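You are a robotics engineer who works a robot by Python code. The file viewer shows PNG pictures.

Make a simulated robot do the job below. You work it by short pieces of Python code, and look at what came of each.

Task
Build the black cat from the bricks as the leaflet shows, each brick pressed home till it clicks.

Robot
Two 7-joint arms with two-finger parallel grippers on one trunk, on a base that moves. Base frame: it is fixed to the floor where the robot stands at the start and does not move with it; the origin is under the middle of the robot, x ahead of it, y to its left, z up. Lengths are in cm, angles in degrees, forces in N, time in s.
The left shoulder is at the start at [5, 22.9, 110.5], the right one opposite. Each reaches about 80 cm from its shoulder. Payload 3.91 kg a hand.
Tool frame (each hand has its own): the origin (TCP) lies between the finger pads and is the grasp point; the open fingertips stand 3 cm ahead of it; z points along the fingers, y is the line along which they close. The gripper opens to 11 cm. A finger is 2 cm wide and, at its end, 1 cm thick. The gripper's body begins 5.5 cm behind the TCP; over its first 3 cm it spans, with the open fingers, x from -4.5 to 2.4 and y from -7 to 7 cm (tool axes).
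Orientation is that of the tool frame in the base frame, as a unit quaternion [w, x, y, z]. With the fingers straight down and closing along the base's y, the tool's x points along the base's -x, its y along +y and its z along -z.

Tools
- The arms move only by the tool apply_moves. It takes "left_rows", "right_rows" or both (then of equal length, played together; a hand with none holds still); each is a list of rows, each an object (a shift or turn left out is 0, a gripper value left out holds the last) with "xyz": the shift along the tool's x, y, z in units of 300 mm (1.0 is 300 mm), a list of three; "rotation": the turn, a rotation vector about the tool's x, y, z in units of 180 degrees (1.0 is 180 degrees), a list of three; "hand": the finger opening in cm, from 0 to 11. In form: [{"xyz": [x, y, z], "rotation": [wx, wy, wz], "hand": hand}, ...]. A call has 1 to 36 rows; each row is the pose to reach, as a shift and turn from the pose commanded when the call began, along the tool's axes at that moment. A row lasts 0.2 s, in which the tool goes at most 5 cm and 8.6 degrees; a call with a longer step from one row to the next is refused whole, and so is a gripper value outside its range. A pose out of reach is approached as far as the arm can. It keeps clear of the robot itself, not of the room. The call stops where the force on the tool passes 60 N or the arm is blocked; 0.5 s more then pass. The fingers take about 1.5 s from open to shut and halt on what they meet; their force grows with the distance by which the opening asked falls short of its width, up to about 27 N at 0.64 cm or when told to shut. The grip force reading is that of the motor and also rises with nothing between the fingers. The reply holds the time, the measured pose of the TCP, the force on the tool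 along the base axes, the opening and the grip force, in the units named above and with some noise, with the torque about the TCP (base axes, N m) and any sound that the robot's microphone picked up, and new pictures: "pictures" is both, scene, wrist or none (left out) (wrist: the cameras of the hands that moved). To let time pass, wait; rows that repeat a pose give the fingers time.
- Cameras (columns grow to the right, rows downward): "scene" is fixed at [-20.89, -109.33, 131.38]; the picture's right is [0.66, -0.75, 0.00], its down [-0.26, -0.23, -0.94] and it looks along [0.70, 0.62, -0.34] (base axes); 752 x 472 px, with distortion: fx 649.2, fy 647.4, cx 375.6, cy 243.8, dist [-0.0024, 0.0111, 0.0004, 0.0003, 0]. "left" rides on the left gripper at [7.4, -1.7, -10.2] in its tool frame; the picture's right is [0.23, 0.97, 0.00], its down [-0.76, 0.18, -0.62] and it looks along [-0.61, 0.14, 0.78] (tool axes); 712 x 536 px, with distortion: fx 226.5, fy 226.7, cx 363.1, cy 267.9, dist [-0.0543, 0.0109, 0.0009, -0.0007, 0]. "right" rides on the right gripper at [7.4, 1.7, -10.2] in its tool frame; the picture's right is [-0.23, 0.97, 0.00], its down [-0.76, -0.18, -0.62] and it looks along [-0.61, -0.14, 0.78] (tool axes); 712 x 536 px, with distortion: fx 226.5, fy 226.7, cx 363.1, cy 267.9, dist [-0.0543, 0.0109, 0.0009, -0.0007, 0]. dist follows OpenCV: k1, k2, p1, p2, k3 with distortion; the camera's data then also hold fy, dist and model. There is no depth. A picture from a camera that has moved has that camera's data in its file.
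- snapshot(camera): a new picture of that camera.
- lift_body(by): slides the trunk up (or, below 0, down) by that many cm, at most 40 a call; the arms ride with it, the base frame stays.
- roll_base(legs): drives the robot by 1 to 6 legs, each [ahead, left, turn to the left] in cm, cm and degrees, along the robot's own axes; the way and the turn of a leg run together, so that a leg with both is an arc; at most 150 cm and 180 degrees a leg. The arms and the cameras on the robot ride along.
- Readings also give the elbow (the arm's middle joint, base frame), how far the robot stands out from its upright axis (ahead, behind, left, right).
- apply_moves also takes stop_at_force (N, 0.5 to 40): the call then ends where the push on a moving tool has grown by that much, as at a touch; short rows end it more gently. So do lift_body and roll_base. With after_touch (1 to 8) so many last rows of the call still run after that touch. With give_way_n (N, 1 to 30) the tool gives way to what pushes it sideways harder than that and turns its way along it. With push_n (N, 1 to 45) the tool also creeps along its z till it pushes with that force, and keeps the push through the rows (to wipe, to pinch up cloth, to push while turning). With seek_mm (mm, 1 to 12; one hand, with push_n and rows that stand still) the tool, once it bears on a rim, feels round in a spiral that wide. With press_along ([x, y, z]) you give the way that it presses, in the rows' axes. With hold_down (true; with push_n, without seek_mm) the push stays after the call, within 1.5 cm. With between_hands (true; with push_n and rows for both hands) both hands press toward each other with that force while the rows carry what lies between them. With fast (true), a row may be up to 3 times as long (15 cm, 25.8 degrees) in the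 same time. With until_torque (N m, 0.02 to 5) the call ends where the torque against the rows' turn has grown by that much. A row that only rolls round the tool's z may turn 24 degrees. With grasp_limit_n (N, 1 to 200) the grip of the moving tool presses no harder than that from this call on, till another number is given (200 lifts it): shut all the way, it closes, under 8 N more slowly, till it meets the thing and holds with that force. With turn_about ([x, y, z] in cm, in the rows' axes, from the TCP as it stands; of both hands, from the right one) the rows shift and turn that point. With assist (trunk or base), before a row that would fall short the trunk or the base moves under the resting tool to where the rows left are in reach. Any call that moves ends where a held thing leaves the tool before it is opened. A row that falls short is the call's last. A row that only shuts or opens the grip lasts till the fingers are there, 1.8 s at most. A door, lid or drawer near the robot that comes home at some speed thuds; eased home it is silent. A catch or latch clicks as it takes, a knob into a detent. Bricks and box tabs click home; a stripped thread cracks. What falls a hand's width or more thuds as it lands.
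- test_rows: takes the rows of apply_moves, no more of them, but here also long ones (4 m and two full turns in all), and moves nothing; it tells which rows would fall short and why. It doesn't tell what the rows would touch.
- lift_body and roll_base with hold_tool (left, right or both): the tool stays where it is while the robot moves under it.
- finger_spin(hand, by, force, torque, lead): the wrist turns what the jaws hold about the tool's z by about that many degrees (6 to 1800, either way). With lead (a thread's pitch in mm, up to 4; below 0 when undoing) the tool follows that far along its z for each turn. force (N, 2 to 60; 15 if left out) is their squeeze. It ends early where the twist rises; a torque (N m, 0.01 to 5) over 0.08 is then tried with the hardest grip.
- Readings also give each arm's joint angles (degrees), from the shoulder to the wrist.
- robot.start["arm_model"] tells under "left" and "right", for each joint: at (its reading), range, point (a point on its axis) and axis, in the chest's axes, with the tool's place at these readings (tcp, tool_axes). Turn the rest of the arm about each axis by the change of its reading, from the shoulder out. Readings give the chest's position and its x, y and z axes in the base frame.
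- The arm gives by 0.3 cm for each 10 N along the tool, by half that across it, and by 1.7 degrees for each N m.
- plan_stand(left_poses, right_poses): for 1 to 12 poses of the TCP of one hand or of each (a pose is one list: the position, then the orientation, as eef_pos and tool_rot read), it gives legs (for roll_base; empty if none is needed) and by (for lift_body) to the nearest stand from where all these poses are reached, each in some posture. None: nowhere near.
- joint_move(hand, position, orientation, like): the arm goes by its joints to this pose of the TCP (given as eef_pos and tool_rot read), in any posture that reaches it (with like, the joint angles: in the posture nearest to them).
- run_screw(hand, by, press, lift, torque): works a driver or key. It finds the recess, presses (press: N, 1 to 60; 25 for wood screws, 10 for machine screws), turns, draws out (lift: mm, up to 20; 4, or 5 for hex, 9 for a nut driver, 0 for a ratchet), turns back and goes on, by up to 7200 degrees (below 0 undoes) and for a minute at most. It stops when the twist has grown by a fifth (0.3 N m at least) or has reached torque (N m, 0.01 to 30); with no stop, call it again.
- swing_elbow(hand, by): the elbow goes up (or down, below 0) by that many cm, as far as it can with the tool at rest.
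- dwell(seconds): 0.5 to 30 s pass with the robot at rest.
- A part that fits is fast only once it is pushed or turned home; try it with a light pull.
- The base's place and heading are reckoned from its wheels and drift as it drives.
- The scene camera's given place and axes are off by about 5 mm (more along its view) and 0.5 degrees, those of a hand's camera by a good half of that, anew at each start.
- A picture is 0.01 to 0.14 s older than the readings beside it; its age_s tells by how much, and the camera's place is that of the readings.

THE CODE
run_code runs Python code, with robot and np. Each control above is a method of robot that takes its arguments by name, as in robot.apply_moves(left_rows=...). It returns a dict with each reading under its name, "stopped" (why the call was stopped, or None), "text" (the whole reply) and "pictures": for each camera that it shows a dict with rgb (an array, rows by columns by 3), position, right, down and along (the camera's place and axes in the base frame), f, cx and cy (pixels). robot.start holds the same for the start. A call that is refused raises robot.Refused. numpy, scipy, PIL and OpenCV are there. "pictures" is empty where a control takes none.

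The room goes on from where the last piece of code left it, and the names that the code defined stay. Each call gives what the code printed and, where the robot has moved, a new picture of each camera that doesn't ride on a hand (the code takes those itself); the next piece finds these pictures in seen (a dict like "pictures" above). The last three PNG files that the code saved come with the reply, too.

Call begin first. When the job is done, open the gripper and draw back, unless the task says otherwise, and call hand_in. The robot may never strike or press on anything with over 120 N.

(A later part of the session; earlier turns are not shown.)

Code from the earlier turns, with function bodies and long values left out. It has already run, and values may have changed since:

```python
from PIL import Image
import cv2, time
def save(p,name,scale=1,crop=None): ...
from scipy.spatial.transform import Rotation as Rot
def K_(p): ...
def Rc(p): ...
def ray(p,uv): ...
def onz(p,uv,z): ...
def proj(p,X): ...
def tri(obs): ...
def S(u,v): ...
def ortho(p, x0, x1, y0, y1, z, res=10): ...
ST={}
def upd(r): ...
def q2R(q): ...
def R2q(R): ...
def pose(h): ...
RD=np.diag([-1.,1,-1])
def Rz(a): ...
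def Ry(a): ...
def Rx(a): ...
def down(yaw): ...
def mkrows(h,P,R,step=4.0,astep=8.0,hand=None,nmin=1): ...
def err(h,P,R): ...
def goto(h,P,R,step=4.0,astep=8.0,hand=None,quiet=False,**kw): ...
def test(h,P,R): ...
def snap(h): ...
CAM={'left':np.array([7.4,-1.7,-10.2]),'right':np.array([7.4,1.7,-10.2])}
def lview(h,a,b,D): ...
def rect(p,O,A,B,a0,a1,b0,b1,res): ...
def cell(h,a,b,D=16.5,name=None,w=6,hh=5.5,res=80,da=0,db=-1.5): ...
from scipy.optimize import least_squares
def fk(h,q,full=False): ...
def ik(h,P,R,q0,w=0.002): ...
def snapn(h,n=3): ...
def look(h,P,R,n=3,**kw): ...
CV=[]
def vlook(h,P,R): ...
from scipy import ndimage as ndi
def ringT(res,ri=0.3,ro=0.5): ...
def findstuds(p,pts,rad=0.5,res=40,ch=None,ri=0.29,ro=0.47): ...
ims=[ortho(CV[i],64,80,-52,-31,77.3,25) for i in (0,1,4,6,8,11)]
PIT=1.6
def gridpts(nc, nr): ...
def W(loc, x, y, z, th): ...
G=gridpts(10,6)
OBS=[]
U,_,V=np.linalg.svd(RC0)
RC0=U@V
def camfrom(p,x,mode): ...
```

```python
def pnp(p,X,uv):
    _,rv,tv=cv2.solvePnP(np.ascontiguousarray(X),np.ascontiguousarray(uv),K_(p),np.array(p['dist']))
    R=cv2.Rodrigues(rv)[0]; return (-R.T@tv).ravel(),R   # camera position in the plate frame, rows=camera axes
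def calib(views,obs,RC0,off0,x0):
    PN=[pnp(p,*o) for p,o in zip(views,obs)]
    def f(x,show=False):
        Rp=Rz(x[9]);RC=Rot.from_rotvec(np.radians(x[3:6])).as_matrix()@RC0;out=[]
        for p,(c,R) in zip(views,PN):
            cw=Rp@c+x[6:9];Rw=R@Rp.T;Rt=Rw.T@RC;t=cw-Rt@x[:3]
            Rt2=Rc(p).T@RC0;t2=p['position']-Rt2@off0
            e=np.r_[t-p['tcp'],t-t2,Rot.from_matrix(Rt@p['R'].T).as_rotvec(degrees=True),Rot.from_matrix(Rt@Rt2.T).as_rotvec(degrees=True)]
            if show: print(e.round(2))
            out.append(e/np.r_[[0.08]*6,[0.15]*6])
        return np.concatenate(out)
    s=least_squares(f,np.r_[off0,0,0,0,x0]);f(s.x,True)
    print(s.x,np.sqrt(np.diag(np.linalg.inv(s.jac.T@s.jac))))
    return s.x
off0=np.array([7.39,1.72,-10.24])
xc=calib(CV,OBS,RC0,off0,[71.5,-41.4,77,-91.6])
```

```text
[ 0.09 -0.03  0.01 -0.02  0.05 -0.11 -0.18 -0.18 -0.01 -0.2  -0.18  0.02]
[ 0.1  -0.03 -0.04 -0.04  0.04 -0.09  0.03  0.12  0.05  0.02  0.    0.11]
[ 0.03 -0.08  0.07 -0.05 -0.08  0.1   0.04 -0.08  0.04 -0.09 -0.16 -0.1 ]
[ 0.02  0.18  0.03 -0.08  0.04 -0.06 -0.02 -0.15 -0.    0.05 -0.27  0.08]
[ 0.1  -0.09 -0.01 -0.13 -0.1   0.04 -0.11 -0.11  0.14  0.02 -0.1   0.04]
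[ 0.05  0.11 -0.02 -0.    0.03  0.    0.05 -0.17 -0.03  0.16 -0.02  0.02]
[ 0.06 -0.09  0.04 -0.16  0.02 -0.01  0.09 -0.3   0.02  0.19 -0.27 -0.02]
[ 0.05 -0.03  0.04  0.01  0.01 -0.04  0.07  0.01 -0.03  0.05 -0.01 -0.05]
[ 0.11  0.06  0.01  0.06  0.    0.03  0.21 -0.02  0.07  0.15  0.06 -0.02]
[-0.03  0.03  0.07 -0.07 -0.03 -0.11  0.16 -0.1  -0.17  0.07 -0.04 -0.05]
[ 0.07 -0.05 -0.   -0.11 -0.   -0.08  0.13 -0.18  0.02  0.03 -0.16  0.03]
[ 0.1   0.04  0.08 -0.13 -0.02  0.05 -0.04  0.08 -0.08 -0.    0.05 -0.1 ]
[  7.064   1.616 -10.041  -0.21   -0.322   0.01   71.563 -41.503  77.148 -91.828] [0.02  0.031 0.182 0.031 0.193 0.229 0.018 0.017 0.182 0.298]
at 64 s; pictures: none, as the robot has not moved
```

```python
HE={'right':dict(t=xc[:3].copy(),RC=Rot.from_rotvec(np.radians(xc[3:6])).as_matrix()@RC0,RC0=RC0,off0=off0)}
CMD={};NC={}
def resync(h):
    CMD[h]=pose(h);NC[h]=1
for h in('left','right'): resync(h)
def fuse(h):
    P,R=CMD[h];p,r=pose(h);NC[h]=min(NC[h]+1,5);k=1/NC[h]
    CMD[h]=(P+k*(p-P),Rot.from_rotvec(k*Rot.from_matrix(r@R.T).as_rotvec()).as_matrix()@R)
def mkrows(h,P,R,step=4.0,astep=8.0,hand=None,nmin=1):
    p0,R0=CMD[h]
    d=R0.T@(np.array(P,float)-p0); rv=Rot.from_matrix(R0.T@R).as_rotvec(degrees=True)
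    n=int(max(nmin,np.ceil(np.linalg.norm(d)/step),np.ceil(np.linalg.norm(rv)/astep)))
    rows=[]
    for i in range(1,n+1):
        row={'xyz':[float(x) for x in d*i/n/30],'rotation':[float(x) for x in rv*i/n/180]}
        if hand is not None: row['hand']=float(hand)
        rows.append(row)
    return rows
def extra(r):
    std=('t:','left_','right_','trunk travel','robot x','stands out','chest ')
    return ' | '.join(l for l in r['text'].split('\n') if not l.startswith(std))
def goto(h,P,R,step=3.5,astep=7.5,hand=None,quiet=False,hold=1,fz=True,**kw):
    rows=mkrows(h,P,R,step,astep,hand)
    assert len(rows)+hold<=36,len(rows)
    r=upd(robot.apply_moves(**{h+'_rows':rows+[rows[-1]]*hold},**kw))
    e,a=err(h,P,R);x=extra(r)
    if r['stopped'] or np.linalg.norm(e)>0.8 and fz: resync(h)
    else:
        CMD[h]=(np.array(P,float),np.array(R))
        if fz: fuse(h)
    if r['stopped'] or not quiet or np.linalg.norm(e)>0.4 or x: print(h,'at',ST[h+'_eef_pos'],'err',e.round(2),a.round(1),'F',ST[h+'_force'],'w',ST[h+'_gripper_width'],'stopped',r['stopped'],x)
    return r
def grip(h,w,n=1,**kw):
    r=upd(robot.apply_moves(**{h+'_rows':[{'hand':float(w)}]*n},**kw))
    print('grip',ST[h+'_gripper_width'],ST[h+'_grasp_force'],'F',ST[h+'_force'],r['stopped'],extra(r));return r
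def snap(h):
    p=robot.snapshot(camera=h)['pictures'][h]
    if h!='scene': p['tcp'],p['R']=pose(h);p['cmd']=CMD[h];p['h']=h
    return p
def cal(p):
    # camera from the fused tool pose and the calibrated mount
    he=HE[p['h']];Rt2=Rc(p).T@he['RC0'];t2=p['position']-Rt2@he['off0']
    t=(t2+p['tcp']+p['cmd'][0])/3
    Rt=Rot.from_matrix([Rt2,p['R'],p['cmd'][1]]).mean().as_matrix()
    q=dict(p);q['position']=t+Rt@he['t'];q['right'],q['down'],q['along']=he['RC']@Rt.T;q['T']=(t,Rt);return q
goto('right',[70,-42,90],down(-180));goto('right',[66,-42,90],down(-90));goto('right',[62,-42,95],down(0))
SV=[cal(snapn('right'))]
for P_ in([64,-58,92],[64,-25,92],[64,-12,94]):
    print(test('right',P_,down(0)));SV.append(cal(look('right',P_,down(0))))
ims=[ortho(p,48,92,-70,2,77.8,16) for p in SV]
Image.fromarray(ims[0]).save('o0.png');Image.fromarray(ims[1]).save('o1.png');Image.fromarray(ims[3]).save('o3.png')
```

```text
right at [69.98, -42.07, 90.19] err [ 0.02  0.07 -0.19] [-0.   0.2  0.5] F [0.0, 0.7, 0.0] w 10.98 stopped None right joints allow a turn about the tool's z of: [120.0, -220.0]
right at [65.93, -41.98, 90.08] err [ 0.07 -0.02 -0.08] [ 0.4 -0.1 -0.1] F [-0.4, -0.1, -0.8] w 10.98 stopped None right joints allow a turn about the tool's z of: [210.0, -130.0]
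right at [62.01, -41.98, 95.07] err [-0.01 -0.02 -0.07] [0.1 0.2 0.2] F [-0.1, 0.2, -0.5] w 10.98 stopped None right joints allow a turn about the tool's z of: [290.0, -50.0]
every row is in reach
right at [63.89, -57.94, 91.84] err [ 0.11 -0.06  0.16] [0.1 0.1 0.3] F [0.5, 0.0, -0.4] w 10.98 stopped None right joints allow a turn about the tool's z of: [320.0, -20.0]
every row is in reach
right at [63.95, -24.97, 92.04] err [ 0.05 -0.03 -0.04] [-0.1 -0.1  0.1] F [0.8, -0.3, 0.6] w 10.98 stopped None right joints allow a turn about the tool's z of: [280.0, -60.0]
every row is in reach
right at [64.01, -11.92, 94.16] err [-0.01 -0.08 -0.16] [-0.1 -0.1  0. ] F [0.0, -0.2, 0.2] w 10.98 stopped None right joints allow a turn about the tool's z of: [280.0, -60.0]
at 79 s; pictures: scene, o0.png, o1.png, o3.png
```

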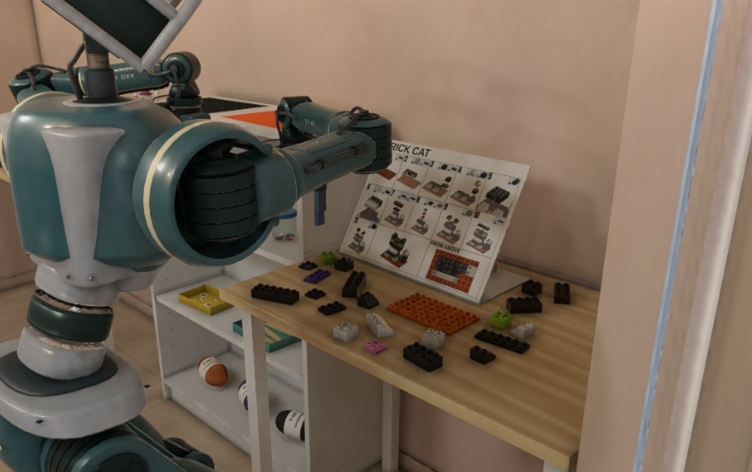

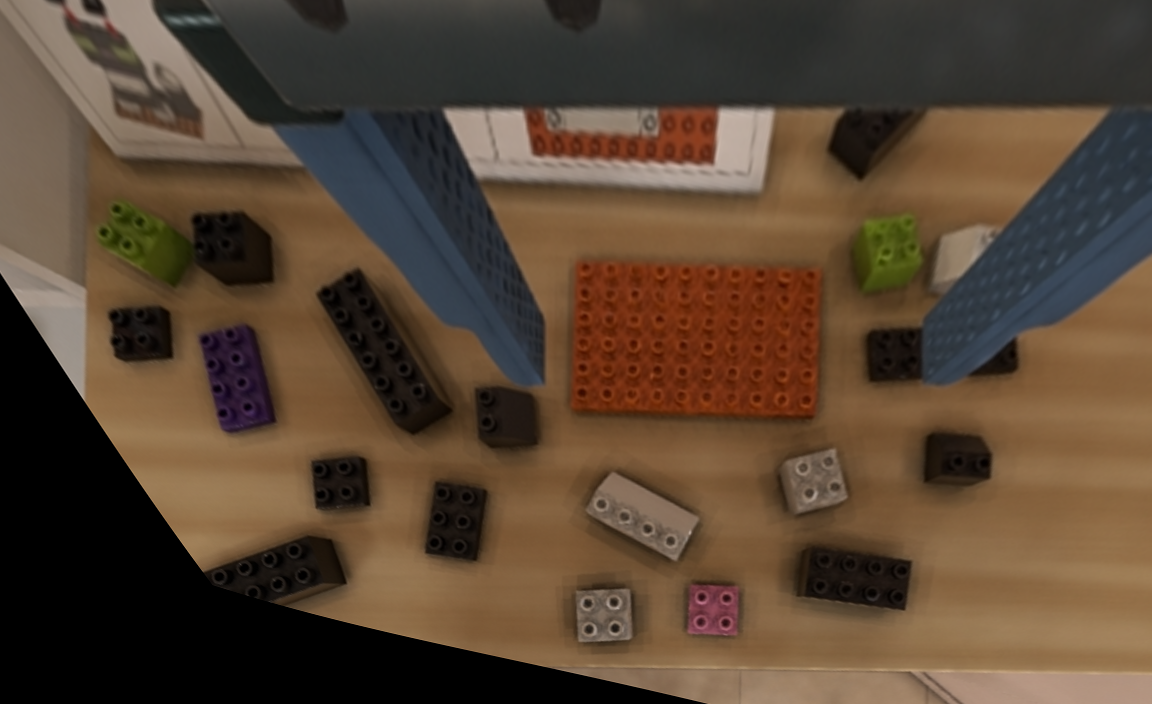

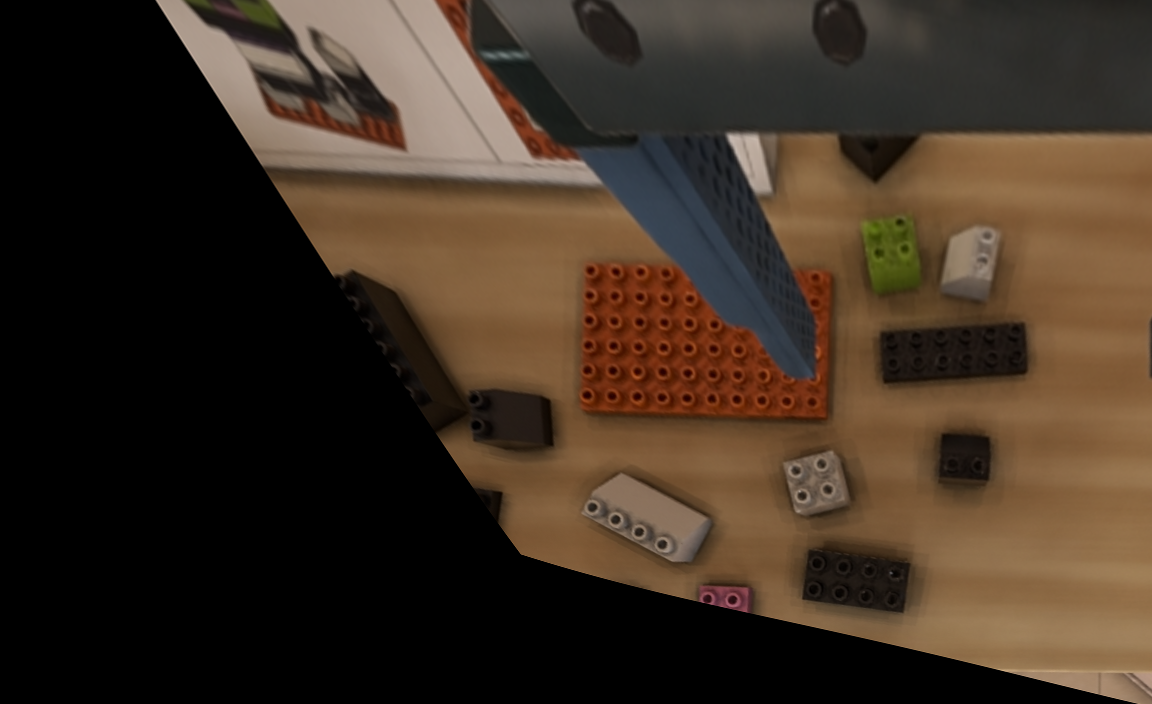

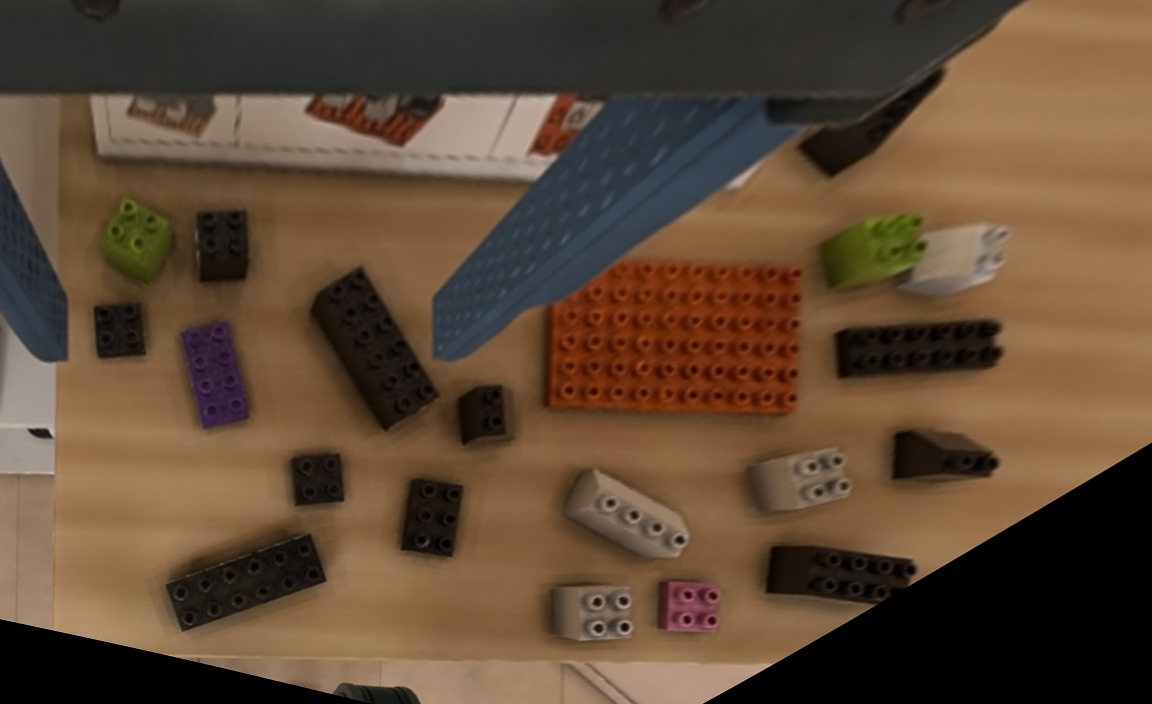

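```python
def extra(r):
    std=('t:','left_','right_','trunk travel','robot x','stands out','chest ','right joints allow','left joints allow')
    return ' | '.join(l for l in r['text'].split('\n') if not l.startswith(std))
def fitplate(p,guess,G=G,rad=0.6,ch=0,thr=0.12,show=False):
    g=W(G,*guess);d,s=findstuds(p,g,rad,ch=ch)
    good=s>thr
    off=np.nanmedian((d-g)[good],0); d,s=findstuds(p,g+off,0.25,ch=ch)
    ok=(s>thr)&(np.linalg.norm(d-g-off,axis=1)<0.24)
    uv=proj(p,d[ok]);X=G[ok];y=np.array(guess,float)
    for it in range(3):
        t=least_squares(lambda y:(proj(p,W(X,*y))-uv).ravel(),y,loss='soft_l1',f_scale=0.2);y=t.x
        e=np.linalg.norm(t.fun.reshape(-1,2),axis=1);k=e<max(0.5,3*np.median(e));X=X[k];uv=uv[k]
    return y,X,uv,np.median(e)
PL=np.array([71.56,-41.5,77.15,-91.8])
goto('right',[72,-41.5,90],down(0),hand=0)
goto('right',[72.3,-41.5,81.3],down(0),hand=0)
grip('right',0)
p=cal(look('right',[72.3,-41.5,81.3],down(0)));y,X,uv,e=fitplate(p,PL);print(y,len(X),e,p['T'][0])
P0=CMD['right'][0].copy()
r=goto('right',P0-[0,0,1.6],down(0),step=0.08,hold=0,stop_at_force=2.5)
upd(robot.dwell(seconds=0.5));print(ST['right_force'])
p=cal(snapn('right'));y,X,uv,e=fitplate(p,PL);print(y,len(X),e,p['T'][0],'tcp above stud top',p['T'][0][2]-y[2]);save(p,'r.png',2.5,(130,0,600,330))
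goto('right',P0+[0,0,3],down(0))
```

```text
right at [72.16, -41.26, 89.99] err [-0.16 -0.24  0.01] [-0.3 -0.1 -0.1] F [0.2, -0.3, -0.2] w 0.0 stopped None 
right at [72.34, -41.37, 81.14] err [-0.04 -0.13  0.16] [ 0.2  0.1 -0.1] F [-0.3, -0.3, -0.2] w 0.0 stopped None 
grip 0.0 21.3 F [0.4, -0.5, 0.3] None 
[ 71.613 -41.555  77.143 -91.871] 54 0.13699940795903132 [ 72.409 -41.581  81.352]
right at [72.15, -41.55, 80.12] err [ 0.17  0.02 -0.41] [ 0.2  0.1 -0.1] F [-0.4, -0.4, 0.9] w 0.0 stopped stopped in row 18 (right hand): the force on the tool changed by as much as was asked; the commanded pose now lies on the row's line, as far along as the tool got stopped in row 18 (right hand): the force on the tool changed by as much as was asked; the commanded pose now lies on the row's line, as far along as the tool got
[-0.2, 0.2, 0.9]
[ 71.484 -41.531  77.168 -91.842] 52 0.1262759654486029 [ 72.209 -41.567  80.063] tcp above stud top 2.895436614433123
right at [72.33, -41.51, 84.29] err [-0.01 -0.02  0.02] [-0.2 -0.2 -0.2] F [-0.2, -0.1, 0.1] w 0.0 stopped None
at 91 s; pictures: scene, r.png
```

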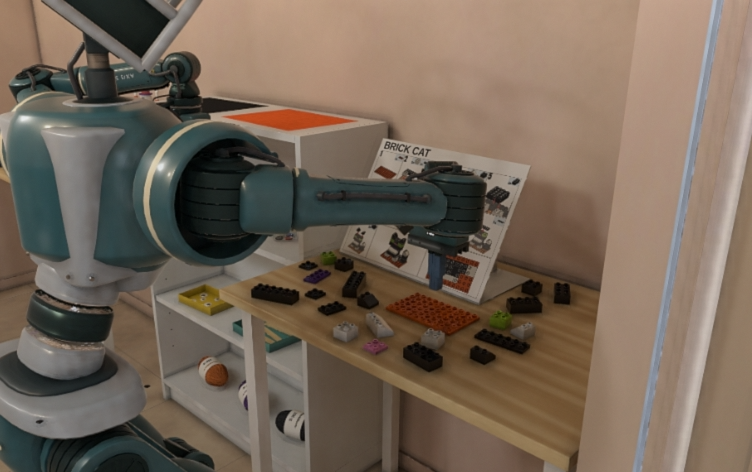

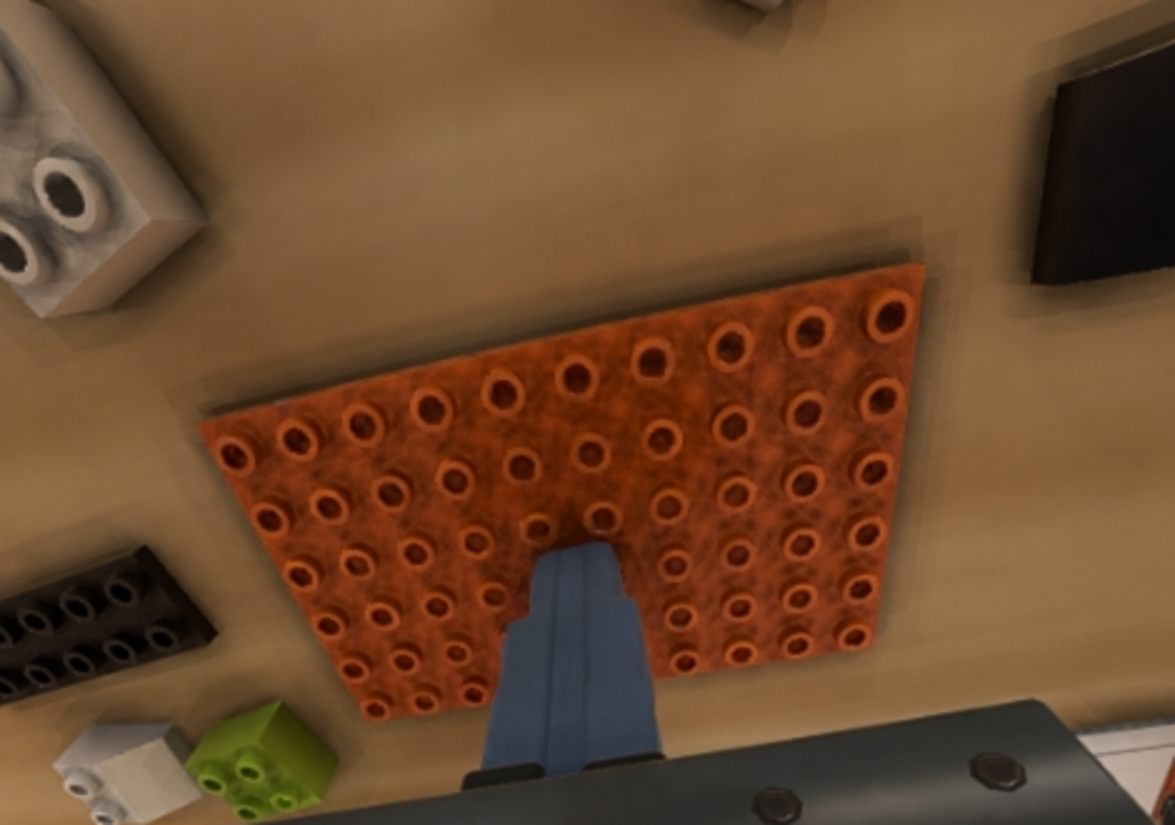

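```python
def extra(r):
    std=('t:','left_','right_','trunk travel','robot x','stands out','chest ','right joints allow','left joints allow','stopped')
    return ' | '.join(l for l in r['text'].split('\n') if not l.startswith(std))
pt=p
goto('right',[79,-40,84],down(0))
goto('right',[78.6,-40,80.2],down(0))
P0=CMD['right'][0].copy()
r=goto('right',P0-[0,0,1.8],down(0),step=0.08,hold=0,stop_at_force=2.5)
upd(robot.dwell(seconds=0.5));print(ST['right_force'])
p=cal(snapn('right'));y,X,uv,e=fitplate(p,PL);print(y,len(X),e,p['T'][0],'tcp above stud top',p['T'][0][2]-y[2])
goto('right',P0+[0,0,6],down(0))
def box(w,d,z0,z1):
    c=[(-w/2,-d/2),(w/2,-d/2),(w/2,d/2),(-w/2,d/2)];E=[]
    for i in range(4):
        a,b=c[i],c[(i+1)%4];E+=[((*a,z0),(*b,z0)),((*a,z1),(*b,z1)),((*a,z0),(*a,z1))]
    return E
def overlay(p,segs,name,crop=None,sc=4,gain=1.3,pts=None):
    im=cv2.resize(np.clip(p['rgb']*gain,0,255).astype(np.uint8),None,fx=sc,fy=sc,interpolation=cv2.INTER_CUBIC);allp=[]
    for a,b in segs:
        uv=(proj(p,np.linspace(a,b,8))+0.5)*sc-0.5;allp.append(uv)
        cv2.polylines(im,[(uv*16).astype(np.int32)],False,(0,255,255),1,cv2.LINE_AA,4)
    if pts is not None:
        for u in (proj(p,pts)+0.5)*sc-0.5: cv2.circle(im,tuple((u*16).astype(int)),24,(0,255,0),-1,cv2.LINE_AA,4)
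    allp=np.vstack(allp)
    if crop is None: crop=(max(0,int(allp[:,0].min()-80)),max(0,int(allp[:,1].min()-80)),min(im.shape[1],int(allp[:,0].max()+80)),min(im.shape[0],int(allp[:,1].max()+80)))
    im=Image.fromarray(im).crop(crop)
    if name: im.save(name)
    return im
def wsegs(E,ps_): return [(W(a,*ps_),W(b,*ps_)) for a,b in E]
y2=fitplate(CV[4],PL)[0]
overlay(CV[4],wsegs(box(16,9.6,-1.09,-0.45),y2),'a.png',sc=5,pts=W(G,*y2))
overlay(p,wsegs(box(16,9.6,-1.09,-0.45),y),'b.png',sc=4,pts=W(G,*y))
```

```text
right at [79.0, -40.0, 83.97] err [0.   0.   0.03] [-0.2 -0.2  0.5] F [-0.5, 0.1, 0.6] w 0.0 stopped None 
right at [78.75, -40.0, 80.11] err [-0.15  0.    0.09] [-0.2 -0.1  0.5] F [0.0, -0.5, 0.2] w 0.0 stopped None 
right at [78.68, -39.91, 78.99] err [-0.04 -0.09 -0.61] [0.  0.1 0.1] F [-0.3, 0.4, -0.4] w 0.0 stopped stopped in row 17 (right hand): the force on the tool changed by as much as was asked; the commanded pose now lies on the row's line, as far along as the tool got 
[0.3, 0.8, -0.3]
[ 71.551 -41.481  77.14  -91.834] 46 0.17775090976750035 [ 78.776 -39.96   79.009] tcp above stud top 1.868538731186618
right at [78.63, -40.11, 86.28] err [ 0.01  0.11 -0.1 ] [0.  0.1 0.1] F [0.1, -0.2, -0.5] w 0.0 stopped None
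at 98 s; pictures: scene, a.png, b.png
```

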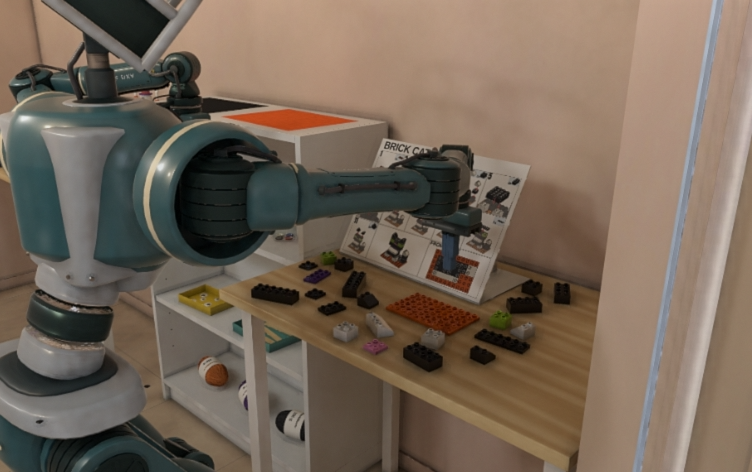

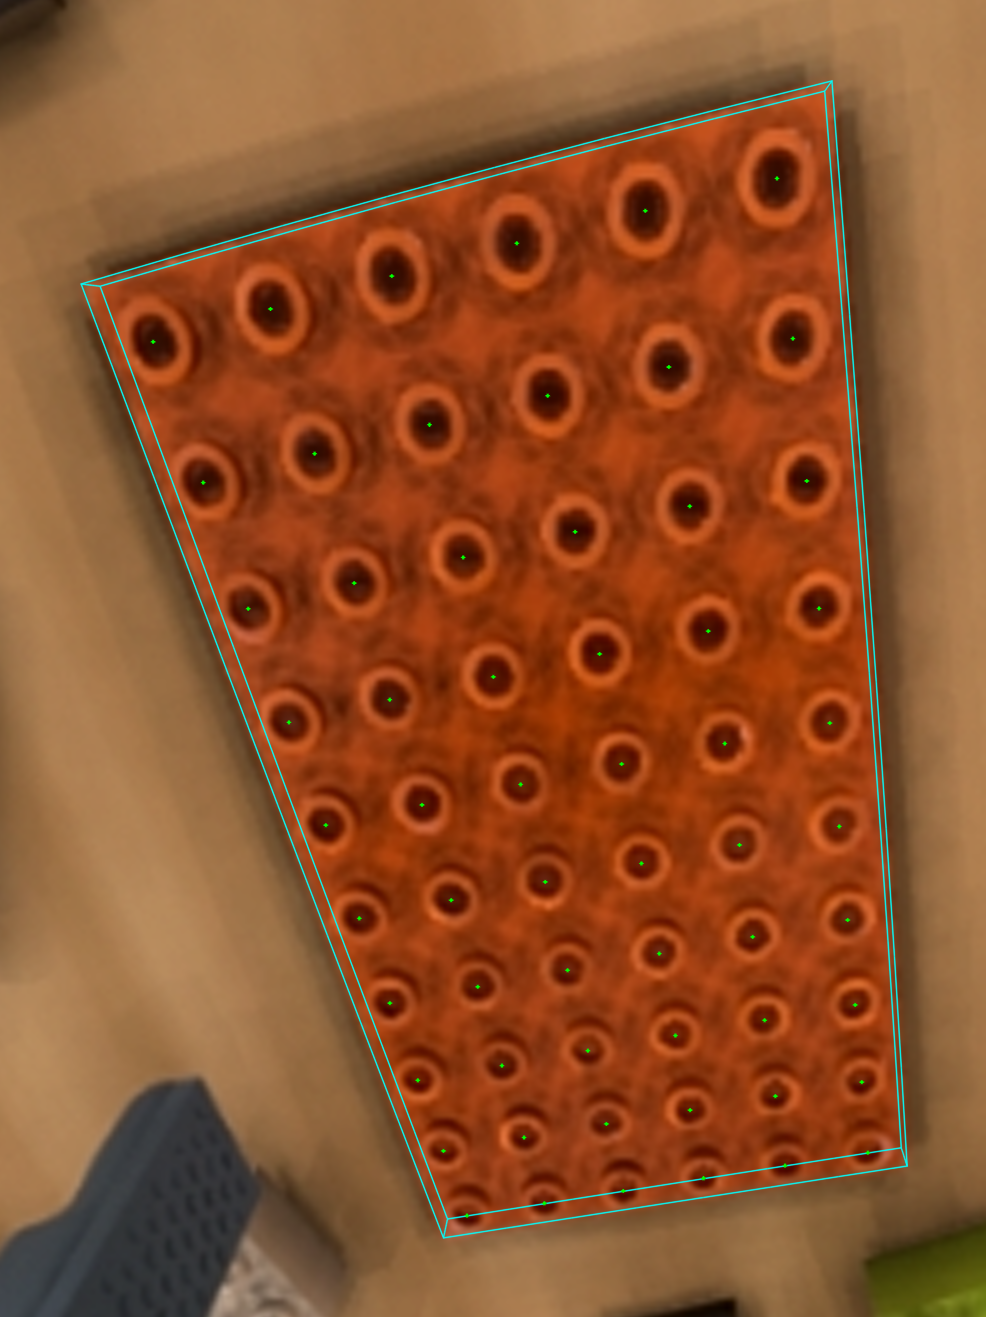

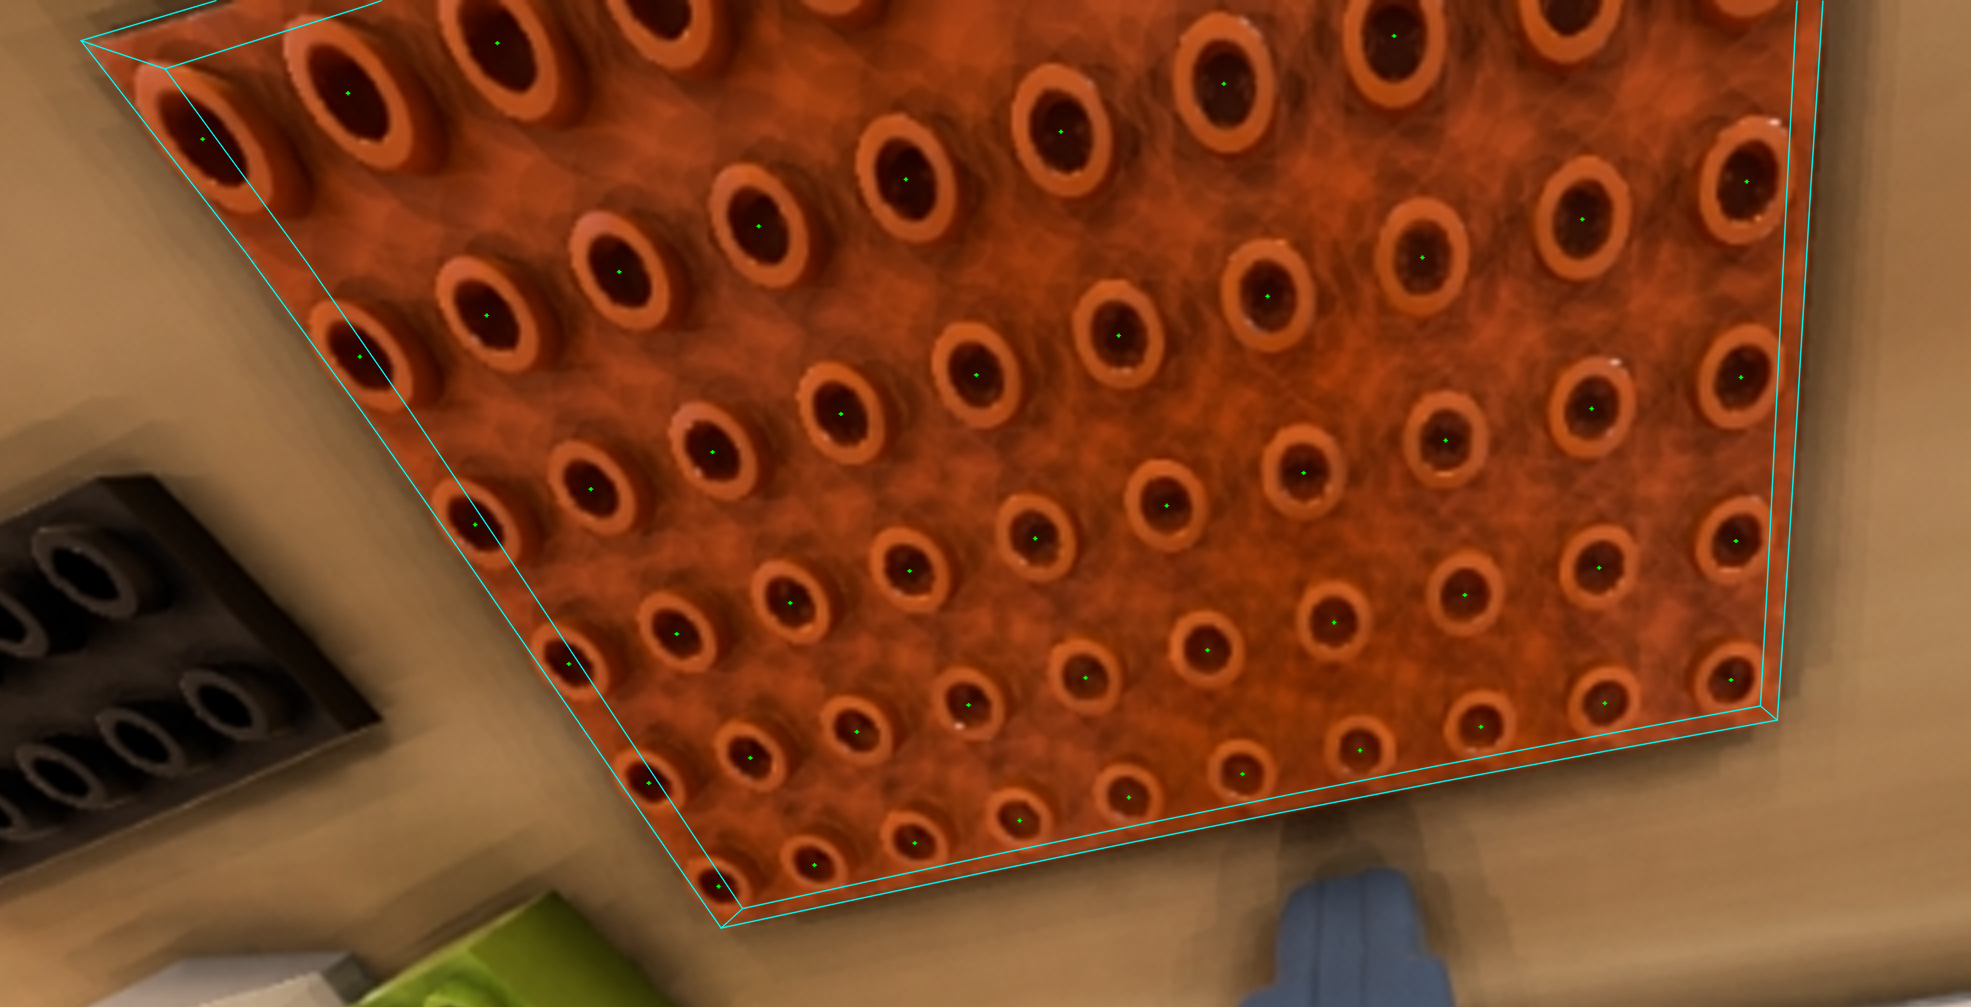

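```python
H='right';SH=0.45;PH=0.64;ZT=76.06;TIP=2.92
# name: size along u, along v, height in plates, slope (studs only on the v+ row), rough x,y,th
PC={
'K26a':dict(n=(6,2),h=3,at=[55.6,-13.4,-71]),'K26b':dict(n=(6,2),h=3,at=[70.4,-21.5,-149.7]),
'W1':dict(n=(2,2),h=3,at=[53.6,-35.8,-88]),'W2':dict(n=(2,2),h=3,at=[61.9,-48.9,-77]),
'P23':dict(n=(3,2),h=1,at=[59.6,-25.7,-7]),'K22a':dict(n=(2,2),h=3,at=[77,-11.9,-88]),'K22b':dict(n=(2,2),h=3,at=[94,-50.5,-90]),
'WS22':dict(n=(2,2),h=3,sl=1,at=[75.8,-59,170]),'K24a':dict(n=(4,2),h=3,at=[55.8,-51.5,-97]),'K24b':dict(n=(4,2),h=3,at=[85,-53,-45]),'K24c':dict(n=(4,2),h=3,at=[95,-58,20]),
'WS24':dict(n=(4,2),h=3,sl=1,at=[59.7,-38.2,62]),'PUR':dict(n=(4,2),h=1,at=[68.5,-11.6,-167]),'PINK':dict(n=(2,2),h=1,at=[53.9,-42.6,-90]),
'P22a':dict(n=(2,2),h=1,at=[62,-18.4,-86]),'P22b':dict(n=(2,2),h=1,at=[71.4,-5.7,-86]),'G1':dict(n=(2,2),h=3,at=[77.3,-6.5,-125]),'G2':dict(n=(2,2),h=3,at=[76.5,-53.5,-83]),
'P26':dict(n=(6,2),h=1,at=[70,-57.4,-86]),'KS1':dict(n=(2,2),h=3,sl=1,at=[66.1,-29.3,3]),'KS2':dict(n=(2,2),h=3,sl=1,at=[63.4,-58.2,88])}
# target: centre column, centre row, level, turn of the piece's u against the plate's u
TG={'K26a':(3.5,3.5,0,0),'W1':(1.5,1.5,0,0),'W2':(5.5,1.5,0,0),'P23':(8,3.5,0,0),'K22a':(8.5,3.5,1,0),'K22b':(8.5,3.5,4,0),'WS22':(8.5,3.5,7,90),
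'K24a':(2.5,2.5,3,90),'K24b':(4.5,2.5,3,90),'K24c':(3.5,3.5,6,0),'WS24':(3.5,1.5,6,0),'PUR':(3.5,2.5,9,0),'K26b':(3.5,2.5,10,0),
'PINK':(3.5,2.5,13,0),'P22a':(3.5,2.5,14,0),'P22b':(3.5,2.5,15,0),'G1':(1.5,2.5,13,0),'G2':(5.5,2.5,13,0),'P26':(3.5,2.5,16,0),'KS1':(1.5,2.5,17,90),'KS2':(5.5,2.5,17,-90)}
def studs(n):
    g=gridpts(*PC[n]['n'])
    return g[g[:,1]>0] if PC[n].get('sl') else g
def edges(n):
    c=PC[n];w,d=c['n'][0]*PIT,c['n'][1]*PIT;z1=-SH;z0=z1-c['h']*PH
    if not c.get('sl'): return box(w,d,z0,z1)
    pr_=[(-d/2,z0),(d/2,z0),(d/2,z1),(0,z1),(-d/2,z0+0.4)];E=[]
    for i in range(5):
        a,b=pr_[i],pr_[(i+1)%5];E+=[((-w/2,*a),(-w/2,*b)),((w/2,*a),(w/2,*b)),((-w/2,*a),(w/2,*a))]
    return E
def tloc(n): # stud-top centre of the placed piece in the plate's frame (origin: centre of its stud tops)
    c,r,l,a=TG[n];return np.array([(c-4.5)*PIT,(r-2.5)*PIT,(l+PC[n]['h'])*PH]),a
def fitpiece(p,n,guess,rad=1.0,dth=15,freez=False,res=25,v=True):
    g=studs(n);x,y,z,th=guess;w=np.linalg.norm(g,axis=1).max()+rad+1
    im=rect(p,np.array([x,y,z]),np.array([1.,0,0]),np.array([0,1.,0]),-w,w+1e-6,-w-1e-6,w,res).astype(np.float32)
    c=np.clip(cv2.filter2D(np.log(im.mean(2)+8),-1,ringT(res,0.29,0.47)),-0.2,0.8)
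    ds=np.arange(-rad,rad+1e-6,0.05);DX,DY=np.meshgrid(ds,ds);best=(-9,)
    for a in np.arange(-dth,dth+0.01,1.0):
        q=g@Rz(th+a).T;s=0
        for k in q: s=s+ndi.map_coordinates(c,[(w-DY-k[1])*res,(w+DX+k[0])*res],order=1)
        i=s.argmax()
        if s.flat[i]>best[0]: best=(s.flat[i],DX.flat[i],DY.flat[i],a)
    y0=np.array([x+best[1],y+best[2],z,th+best[3]])
    d,s=findstuds(p,W(g,*y0),0.18);ok=s>0.08
    uv=proj(p,d[ok]);X=g[ok]
    t=least_squares(lambda y:np.r_[(proj(p,W(X,*y))-uv).ravel(),(y[2]-z)*(0.3 if freez else 100)],y0,loss='soft_l1',f_scale=0.2)
    e=np.linalg.norm(t.fun[:-1].reshape(-1,2),axis=1)
    if v: print(n,'fit',t.x.round(2),'studs',ok.sum(),'/',len(g),'score',s.round(2),'res',e.mean().round(2))
    return t.x
def zstud(n): return ZT+PC[n]['h']*PH+SH
def locate(n,psi,hz=7.5,back=3.5,w=None,name='a.png',**kw):
    x,y,th=PC[n]['at'];R=down(psi)
    P=np.array([x,y,ZT+TIP+hz])-R[:,0]*back
    p=cal(look(H,P,R,hand=w))
    f=fitpiece(p,n,[x,y,zstud(n),th],**kw);fitpiece(p,n,f,rad=0.2,dth=2,freez=True)
    PC[n]['at']=[f[0],f[1],f[3]]
    overlay(p,wsegs(edges(n),f),name,sc=5,pts=W(studs(n),*f),gain=1.6)
    return p
goto(H,[62,-25,90],down(-40),hand=6)
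p=locate('K26a',-71,w=6)
```

```text
right at [62.05, -25.08, 90.12] err [-0.05  0.08 -0.12] [ 0.   0.1 -0.4] F [-0.7, -0.7, -0.2] w 6.03 stopped None 
K26a fit [ 55.63 -13.34  78.43 -70.68] studs 12 / 12 score [0.58 0.46 0.52 0.68 0.71 0.47 0.65 0.61 0.73 0.65 0.7  0.55] res 0.21
K26a fit [ 55.63 -13.34  78.41 -70.68] studs 12 / 12 score [0.59 0.47 0.52 0.67 0.71 0.47 0.65 0.6  0.72 0.65 0.7  0.55] res 0.2
at 102 s; pictures: scene, a.png
```

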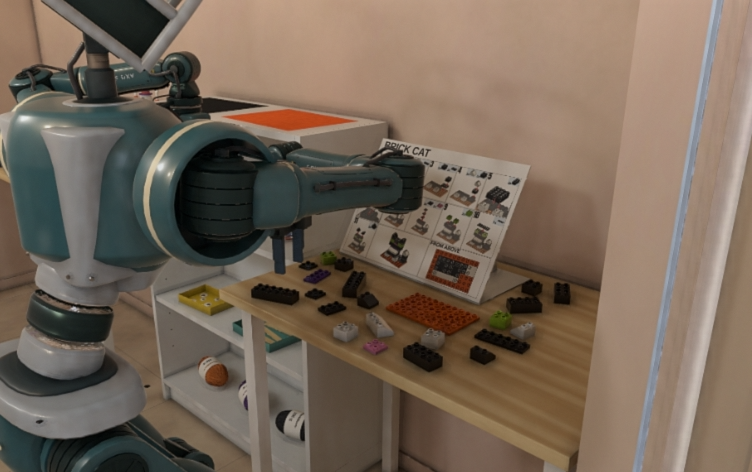

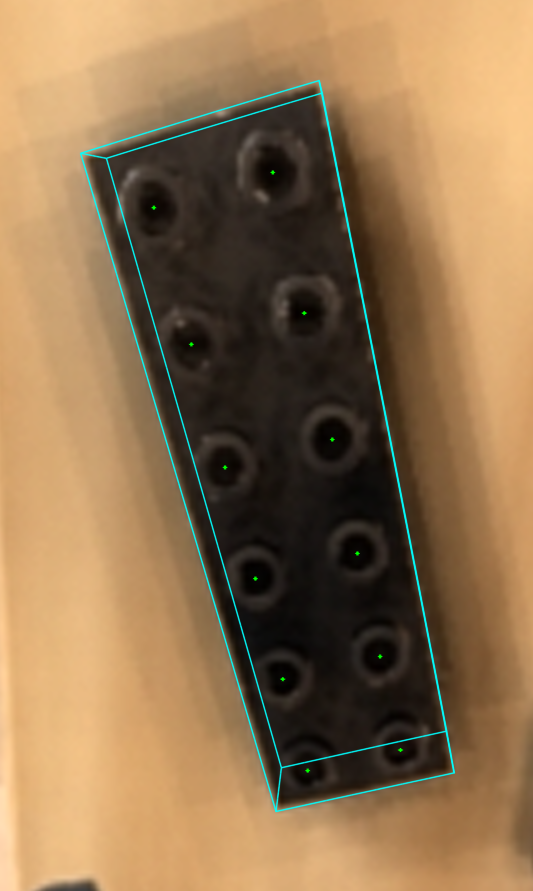

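```python
def vcam(p):
    he=HE[p['h']];q=dict(p);q['position']=RD@he['t'];q['right'],q['down'],q['along']=he['RC']@RD.T;return q
def wrap(a): return (a+180)%360-180
HELD={}
def pick(n,psi0,across='v',tip=0.7,extra_w=1.6,shift=0,lift=6):
    # across: which axis of the piece the fingers close along; psi0: rough tool yaw wanted
    x,y,th=PC[n]['at'];base=th if across=='v' else th+90
    psi=base+180*round((psi0-base)/180);R=down(psi)
    wd=PC[n]['n'][1 if across=='v' else 0]*PIT
    P=np.array([x,y,ZT+TIP+tip])+R[:,0]*shift
    goto(H,P+[0,0,3.2],R,hand=wd+extra_w,quiet=True,hold=2)
    r=goto(H,P,R,step=0.5,stop_at_force=6,hold=1)
    if r['stopped']: print('TOUCHED');return False
    grip(H,0)
    HELD.clear();HELD.update(n=n,g=np.array([shift,0,-TIP-tip+PC[n]['h']*PH+SH,wrap(th-psi)]))
    goto(H,P+[0,0,lift],R,step=1.5)
    return True
def inhand(name='b.png',freez=True,**kw):
    p=snapn(H);q=vcam(p);n=HELD['n']
    f=fitpiece(q,n,HELD['g'],**{'rad':0.5,'dth':3,**kw});f2=fitpiece(q,n,f,rad=0.2,dth=1,freez=True)
    HELD['f']=f2 if freez else f
    if name: overlay(q,wsegs(edges(n),HELD['f']),name,sc=5,pts=W(studs(n),*HELD['f']),gain=1.6)
    return p
if pick('K26a',-71): inhand()
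print(HELD)
```

```text
right at [55.52, -13.45, 79.66] err [0.11 0.11 0.02] [ 0.3 -0.1  0.3] F [-0.1, -0.1, -0.2] w 4.86 stopped None 
grip 3.02 26.9 F [-0.9, 0.7, -0.2] None 
right at [55.66, -13.47, 85.75] err [-0.03  0.13 -0.07] [-0.1  0.4  0.3] F [0.3, 0.1, 0.3] w 3.02 stopped None 
K26a fit [-0.02 -0.01 -1.25  0.15] studs 12 / 12 score [0.66 0.6  0.4  0.5  0.81 0.9  0.77 0.54 0.52 0.58 0.68 0.89] res 0.28
K26a fit [-0.05 -0.01 -1.19  0.17] studs 12 / 12 score [0.66 0.6  0.4  0.5  0.81 0.9  0.77 0.54 0.53 0.58 0.68 0.89] res 0.21
{'n': 'K26a', 'g': array([ 0.  ,  0.  , -1.25,  0.  ]), 'f': array([-0.05 , -0.006, -1.191,  0.169])}
at 108 s; pictures: scene, b.png
```

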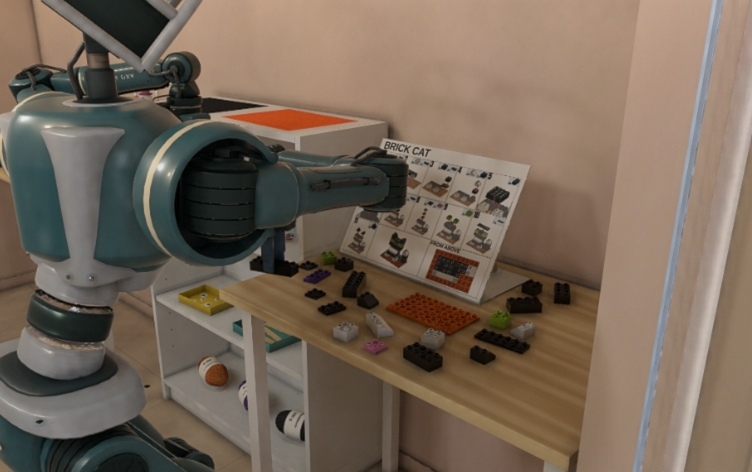

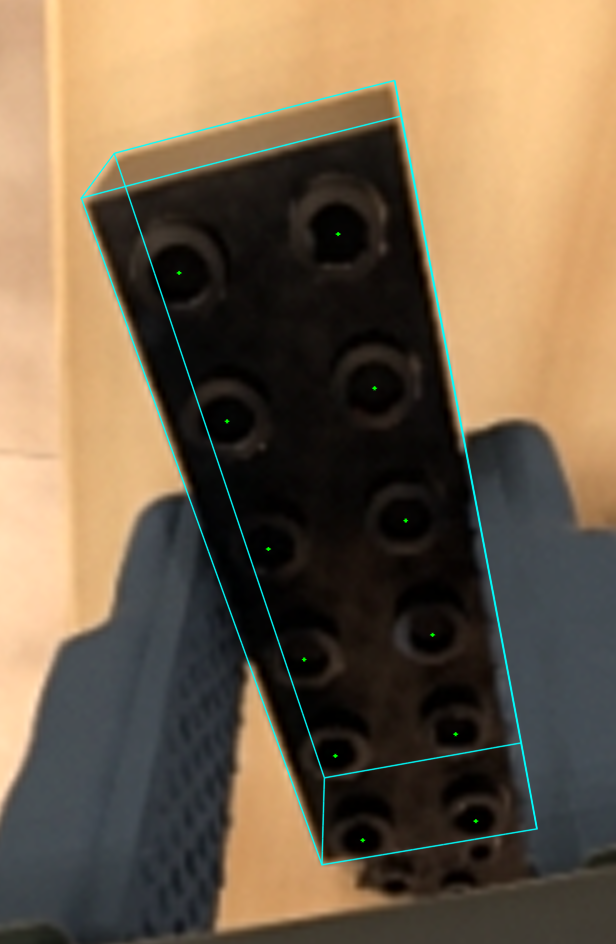

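```python
DONE=[]
def hitbox(o,d,lo,hi):
    # rays from o along d (t in 0..1), against an axis-aligned box
    with np.errstate(divide='ignore',invalid='ignore'):
        t1=(np.array(lo)-o)/d;t2=(np.array(hi)-o)/d
    tn=np.minimum(t1,t2).max(1);tf=np.maximum(t1,t2).min(1)
    return (tn<tf)&(tf>0)&(tn<1)
def pbox(n):
    c,a=tloc(n);w,d=np.array(PC[n]['n'])*PIT
    if a%180: w,d=d,w
    return np.array([c[0]-w/2,c[1]-d/2,c[2]-SH-PC[n]['h']*PH]),np.array([c[0]+w/2,c[1]+d/2,c[2]-SH])
def modelstuds():
    P=[G];own=['base']*60
    for n in DONE:
        c,a=tloc(n);s=studs(n)@Rz(a).T+c;P.append(s);own+=[n]*len(s)
    return np.vstack(P),np.array(own)
def visible(q,Rp,tp,held=True):
    # q: virtual camera; Rp,tp: plate in the virtual frame
    X,own=modelstuds();o=q['position'];ok=np.ones(len(X),bool);op=Rp.T@(o-tp);w=ST[H+'_gripper_width']/2
    for dx,dy in((0,0),(.55,0),(-.55,0),(0,.55),(0,-.55)):
        Xo=X+[dx,dy,0];Xv=Xo@Rp.T+tp;d=Xv-o
        for n in DONE:
            lo,hi=pbox(n);ok&=~(hitbox(op,Xo-op,lo,hi+[0,0,0.3])&(own!=n))
        for s in(1,-1):
            for (z0,z1,t,xx) in((-3,0,1.1,1.1),(-0.7,6,2.2,1.5)):
                ys=sorted([s*w,s*(w+t)]);ok&=~hitbox(o,d,[-xx,ys[0],z0],[xx,ys[1],z1])
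        ok&=~hitbox(o,d,[-2.6,-8,5.3],[4.6,8,9])
        if held and HELD:
            n=HELD['n'];f=HELD.get('f',HELD['g']);Rr=Rz(f[3]);a,b=np.array(PC[n]['n'])*PIT/2
            ok&=~hitbox(Rr.T@(o-f[:3]),d@Rr,[-a,-b,-SH-PC[n]['h']*PH],[a,b,0])
        uv=proj(q,Xv);ok&=(uv[:,0]>3)&(uv[:,0]<708)&(uv[:,1]>3)&(uv[:,1]<530)
    return X[ok],own[ok]
def fitmodel(p,held=True,name=None,v=True,rad=0.6):
    global PL
    q=vcam(p);t,Rt=cal(p)['T'];A=RD@Rt.T
    Rp0=A@Rz(PL[3]);tp0=A@(PL[:3]-t)
    Rp,tp=Rp0,tp0
    for it,rd in enumerate((rad,0.25,0.2)):
        X,own=visible(q,Rp,tp,held);g=X@Rp.T+tp
        d,s=findstuds(q,g,rd);ok=s>0.13
        dd=(d-g)[:,:2];off=np.median(dd[ok],0);ok&=np.linalg.norm(dd-off,axis=1)<(0.3,0.15,0.1)[it]
        uv=proj(q,d[ok]);Xk=X[ok]
        def mk(y): return Rot.from_rotvec(np.radians(y[3:])).as_matrix()@Rp0,tp0+y[:3]
        def f(y):
            R_,t_=mk(y);return np.r_[(proj(q,Xk@R_.T+t_)-uv).ravel(),y[3:5]*1.5,y[2]*0.5]
        sol=least_squares(f,np.zeros(6),loss='soft_l1',f_scale=0.2);Rp,tp=mk(sol.x)
    e=np.linalg.norm(sol.fun[:-3].reshape(-1,2),axis=1)
    Rw=A.T@Rp;PLn=np.r_[A.T@tp+t,np.degrees(np.arctan2(Rw[1,0],Rw[0,0]))]
    if v: print('plate',PLn.round(2),'tilt',sol.x[3:5].round(2),'studs',ok.sum(),'/',len(X),'res',np.median(e).round(2))
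    PL=PLn
    if name:
        segs=[(Rp@np.array(a)+tp,Rp@np.array(b)+tp) for a,b in box(16,9.6,-SH-PH,-SH)]
        for n in DONE[-3:]:
            c,a_=tloc(n);segs+=[(Rp@(Rz(a_)@a+c)+tp,Rp@(Rz(a_)@b+c)+tp) for a,b in edges(n)]
        if held and HELD: segs+=wsegs(edges(HELD['n']),HELD['f'])
        overlay(q,segs,name,sc=3,pts=Xk@Rp.T+tp,gain=1.5)
    return Rp,tp
def delta(Rp,tp,hov):
    n=HELD['n'];f=HELD['f'];c,a=tloc(n)
    if HELD.get('flip'): a+=180
    if HELD.get('turn'): a+=HELD['turn']
    Rt=Rp@Rz(a);tt=Rp@(c+[0,0,hov])+tp
    Dr=Rt@Rz(f[3]).T;Dt=tt-Dr@f[:3]
    # error of the piece in the plate's frame
    ep=Rp.T@(f[:3]-tp)-c
    return Dr,Dt,ep,Rot.from_matrix(Rp.T@Dr.T@Rp).as_rotvec(degrees=True)
def over(psi0,hov=1.0,high=None):
    n=HELD['n'];f=HELD['f'];c,a=tloc(n)
    psi=PL[3]+a-f[3]
    stepa=360 if PC[n].get('sl') else (90 if PC[n]['n']==(2,2) else 180)
    k=round((psi0-psi)/stepa);psi+=k*stepa;HELD['turn']=k*stepa
    P=W(c+[0,0,hov],*PL)-Rz(psi)@f[:3];R=down(psi)
    top=max([tloc(m)[0][2] for m in DONE]+[0])+PL[2]
    zs=max(top+TIP+3.0,P[2]+1.5,CMD[H][0][2]) if high is None else high
    if CMD[H][0][2]<zs-0.1: goto(H,[*CMD[H][0][:2],zs],CMD[H][1],quiet=True)
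    goto(H,[P[0],P[1],zs],R,quiet=True)
    r=goto(H,P,R,step=1.0,quiet=True,stop_at_force=5)
    print('psi',round(psi,1));return r
def servo(hov=0.8,nmax=4,tol=0.03,name='a.png'):
    for i in range(nmax):
        upd(robot.dwell(seconds=0.5));p=snapn(H)
        Rp,tp=fitmodel(p,name=name,v=(i==0));Dr,Dt,ep,ea=delta(Rp,tp,hov)
        print('  piece off',ep.round(3),'angles',ea.round(2))
        if np.abs(ep[:2]).max()<tol and abs(ep[2]-hov)<0.1 and abs(ea[2])<0.25 and np.abs(ea[:2]).max()<0.4: return True
        if i==nmax-1 or np.linalg.norm(Dt)>1.5: return False
        P,R=CMD[H];A=R@RD.T
        goto(H,P+A@Dt,A@Dr@RD,step=0.3,quiet=True,fz=False)
over(-92);servo()
```

```text
psi -92.0
plate [ 71.49 -41.52  77.19 -91.82] tilt [-0.01 -0.  ] studs 14 / 14 res 0.1
  piece off [-0.086  0.028  0.862] angles [-0.   -0.01  0.16]
  piece off [0.06  0.024 0.853] angles [0.   0.01 0.15]
  piece off [-0.082  0.017  0.733] angles [-0.   -0.01 -0.37]
  piece off [0.065 0.03  0.844] angles [ 0.01 -0.02  0.16]
at 116 s; pictures: scene, a.png
```

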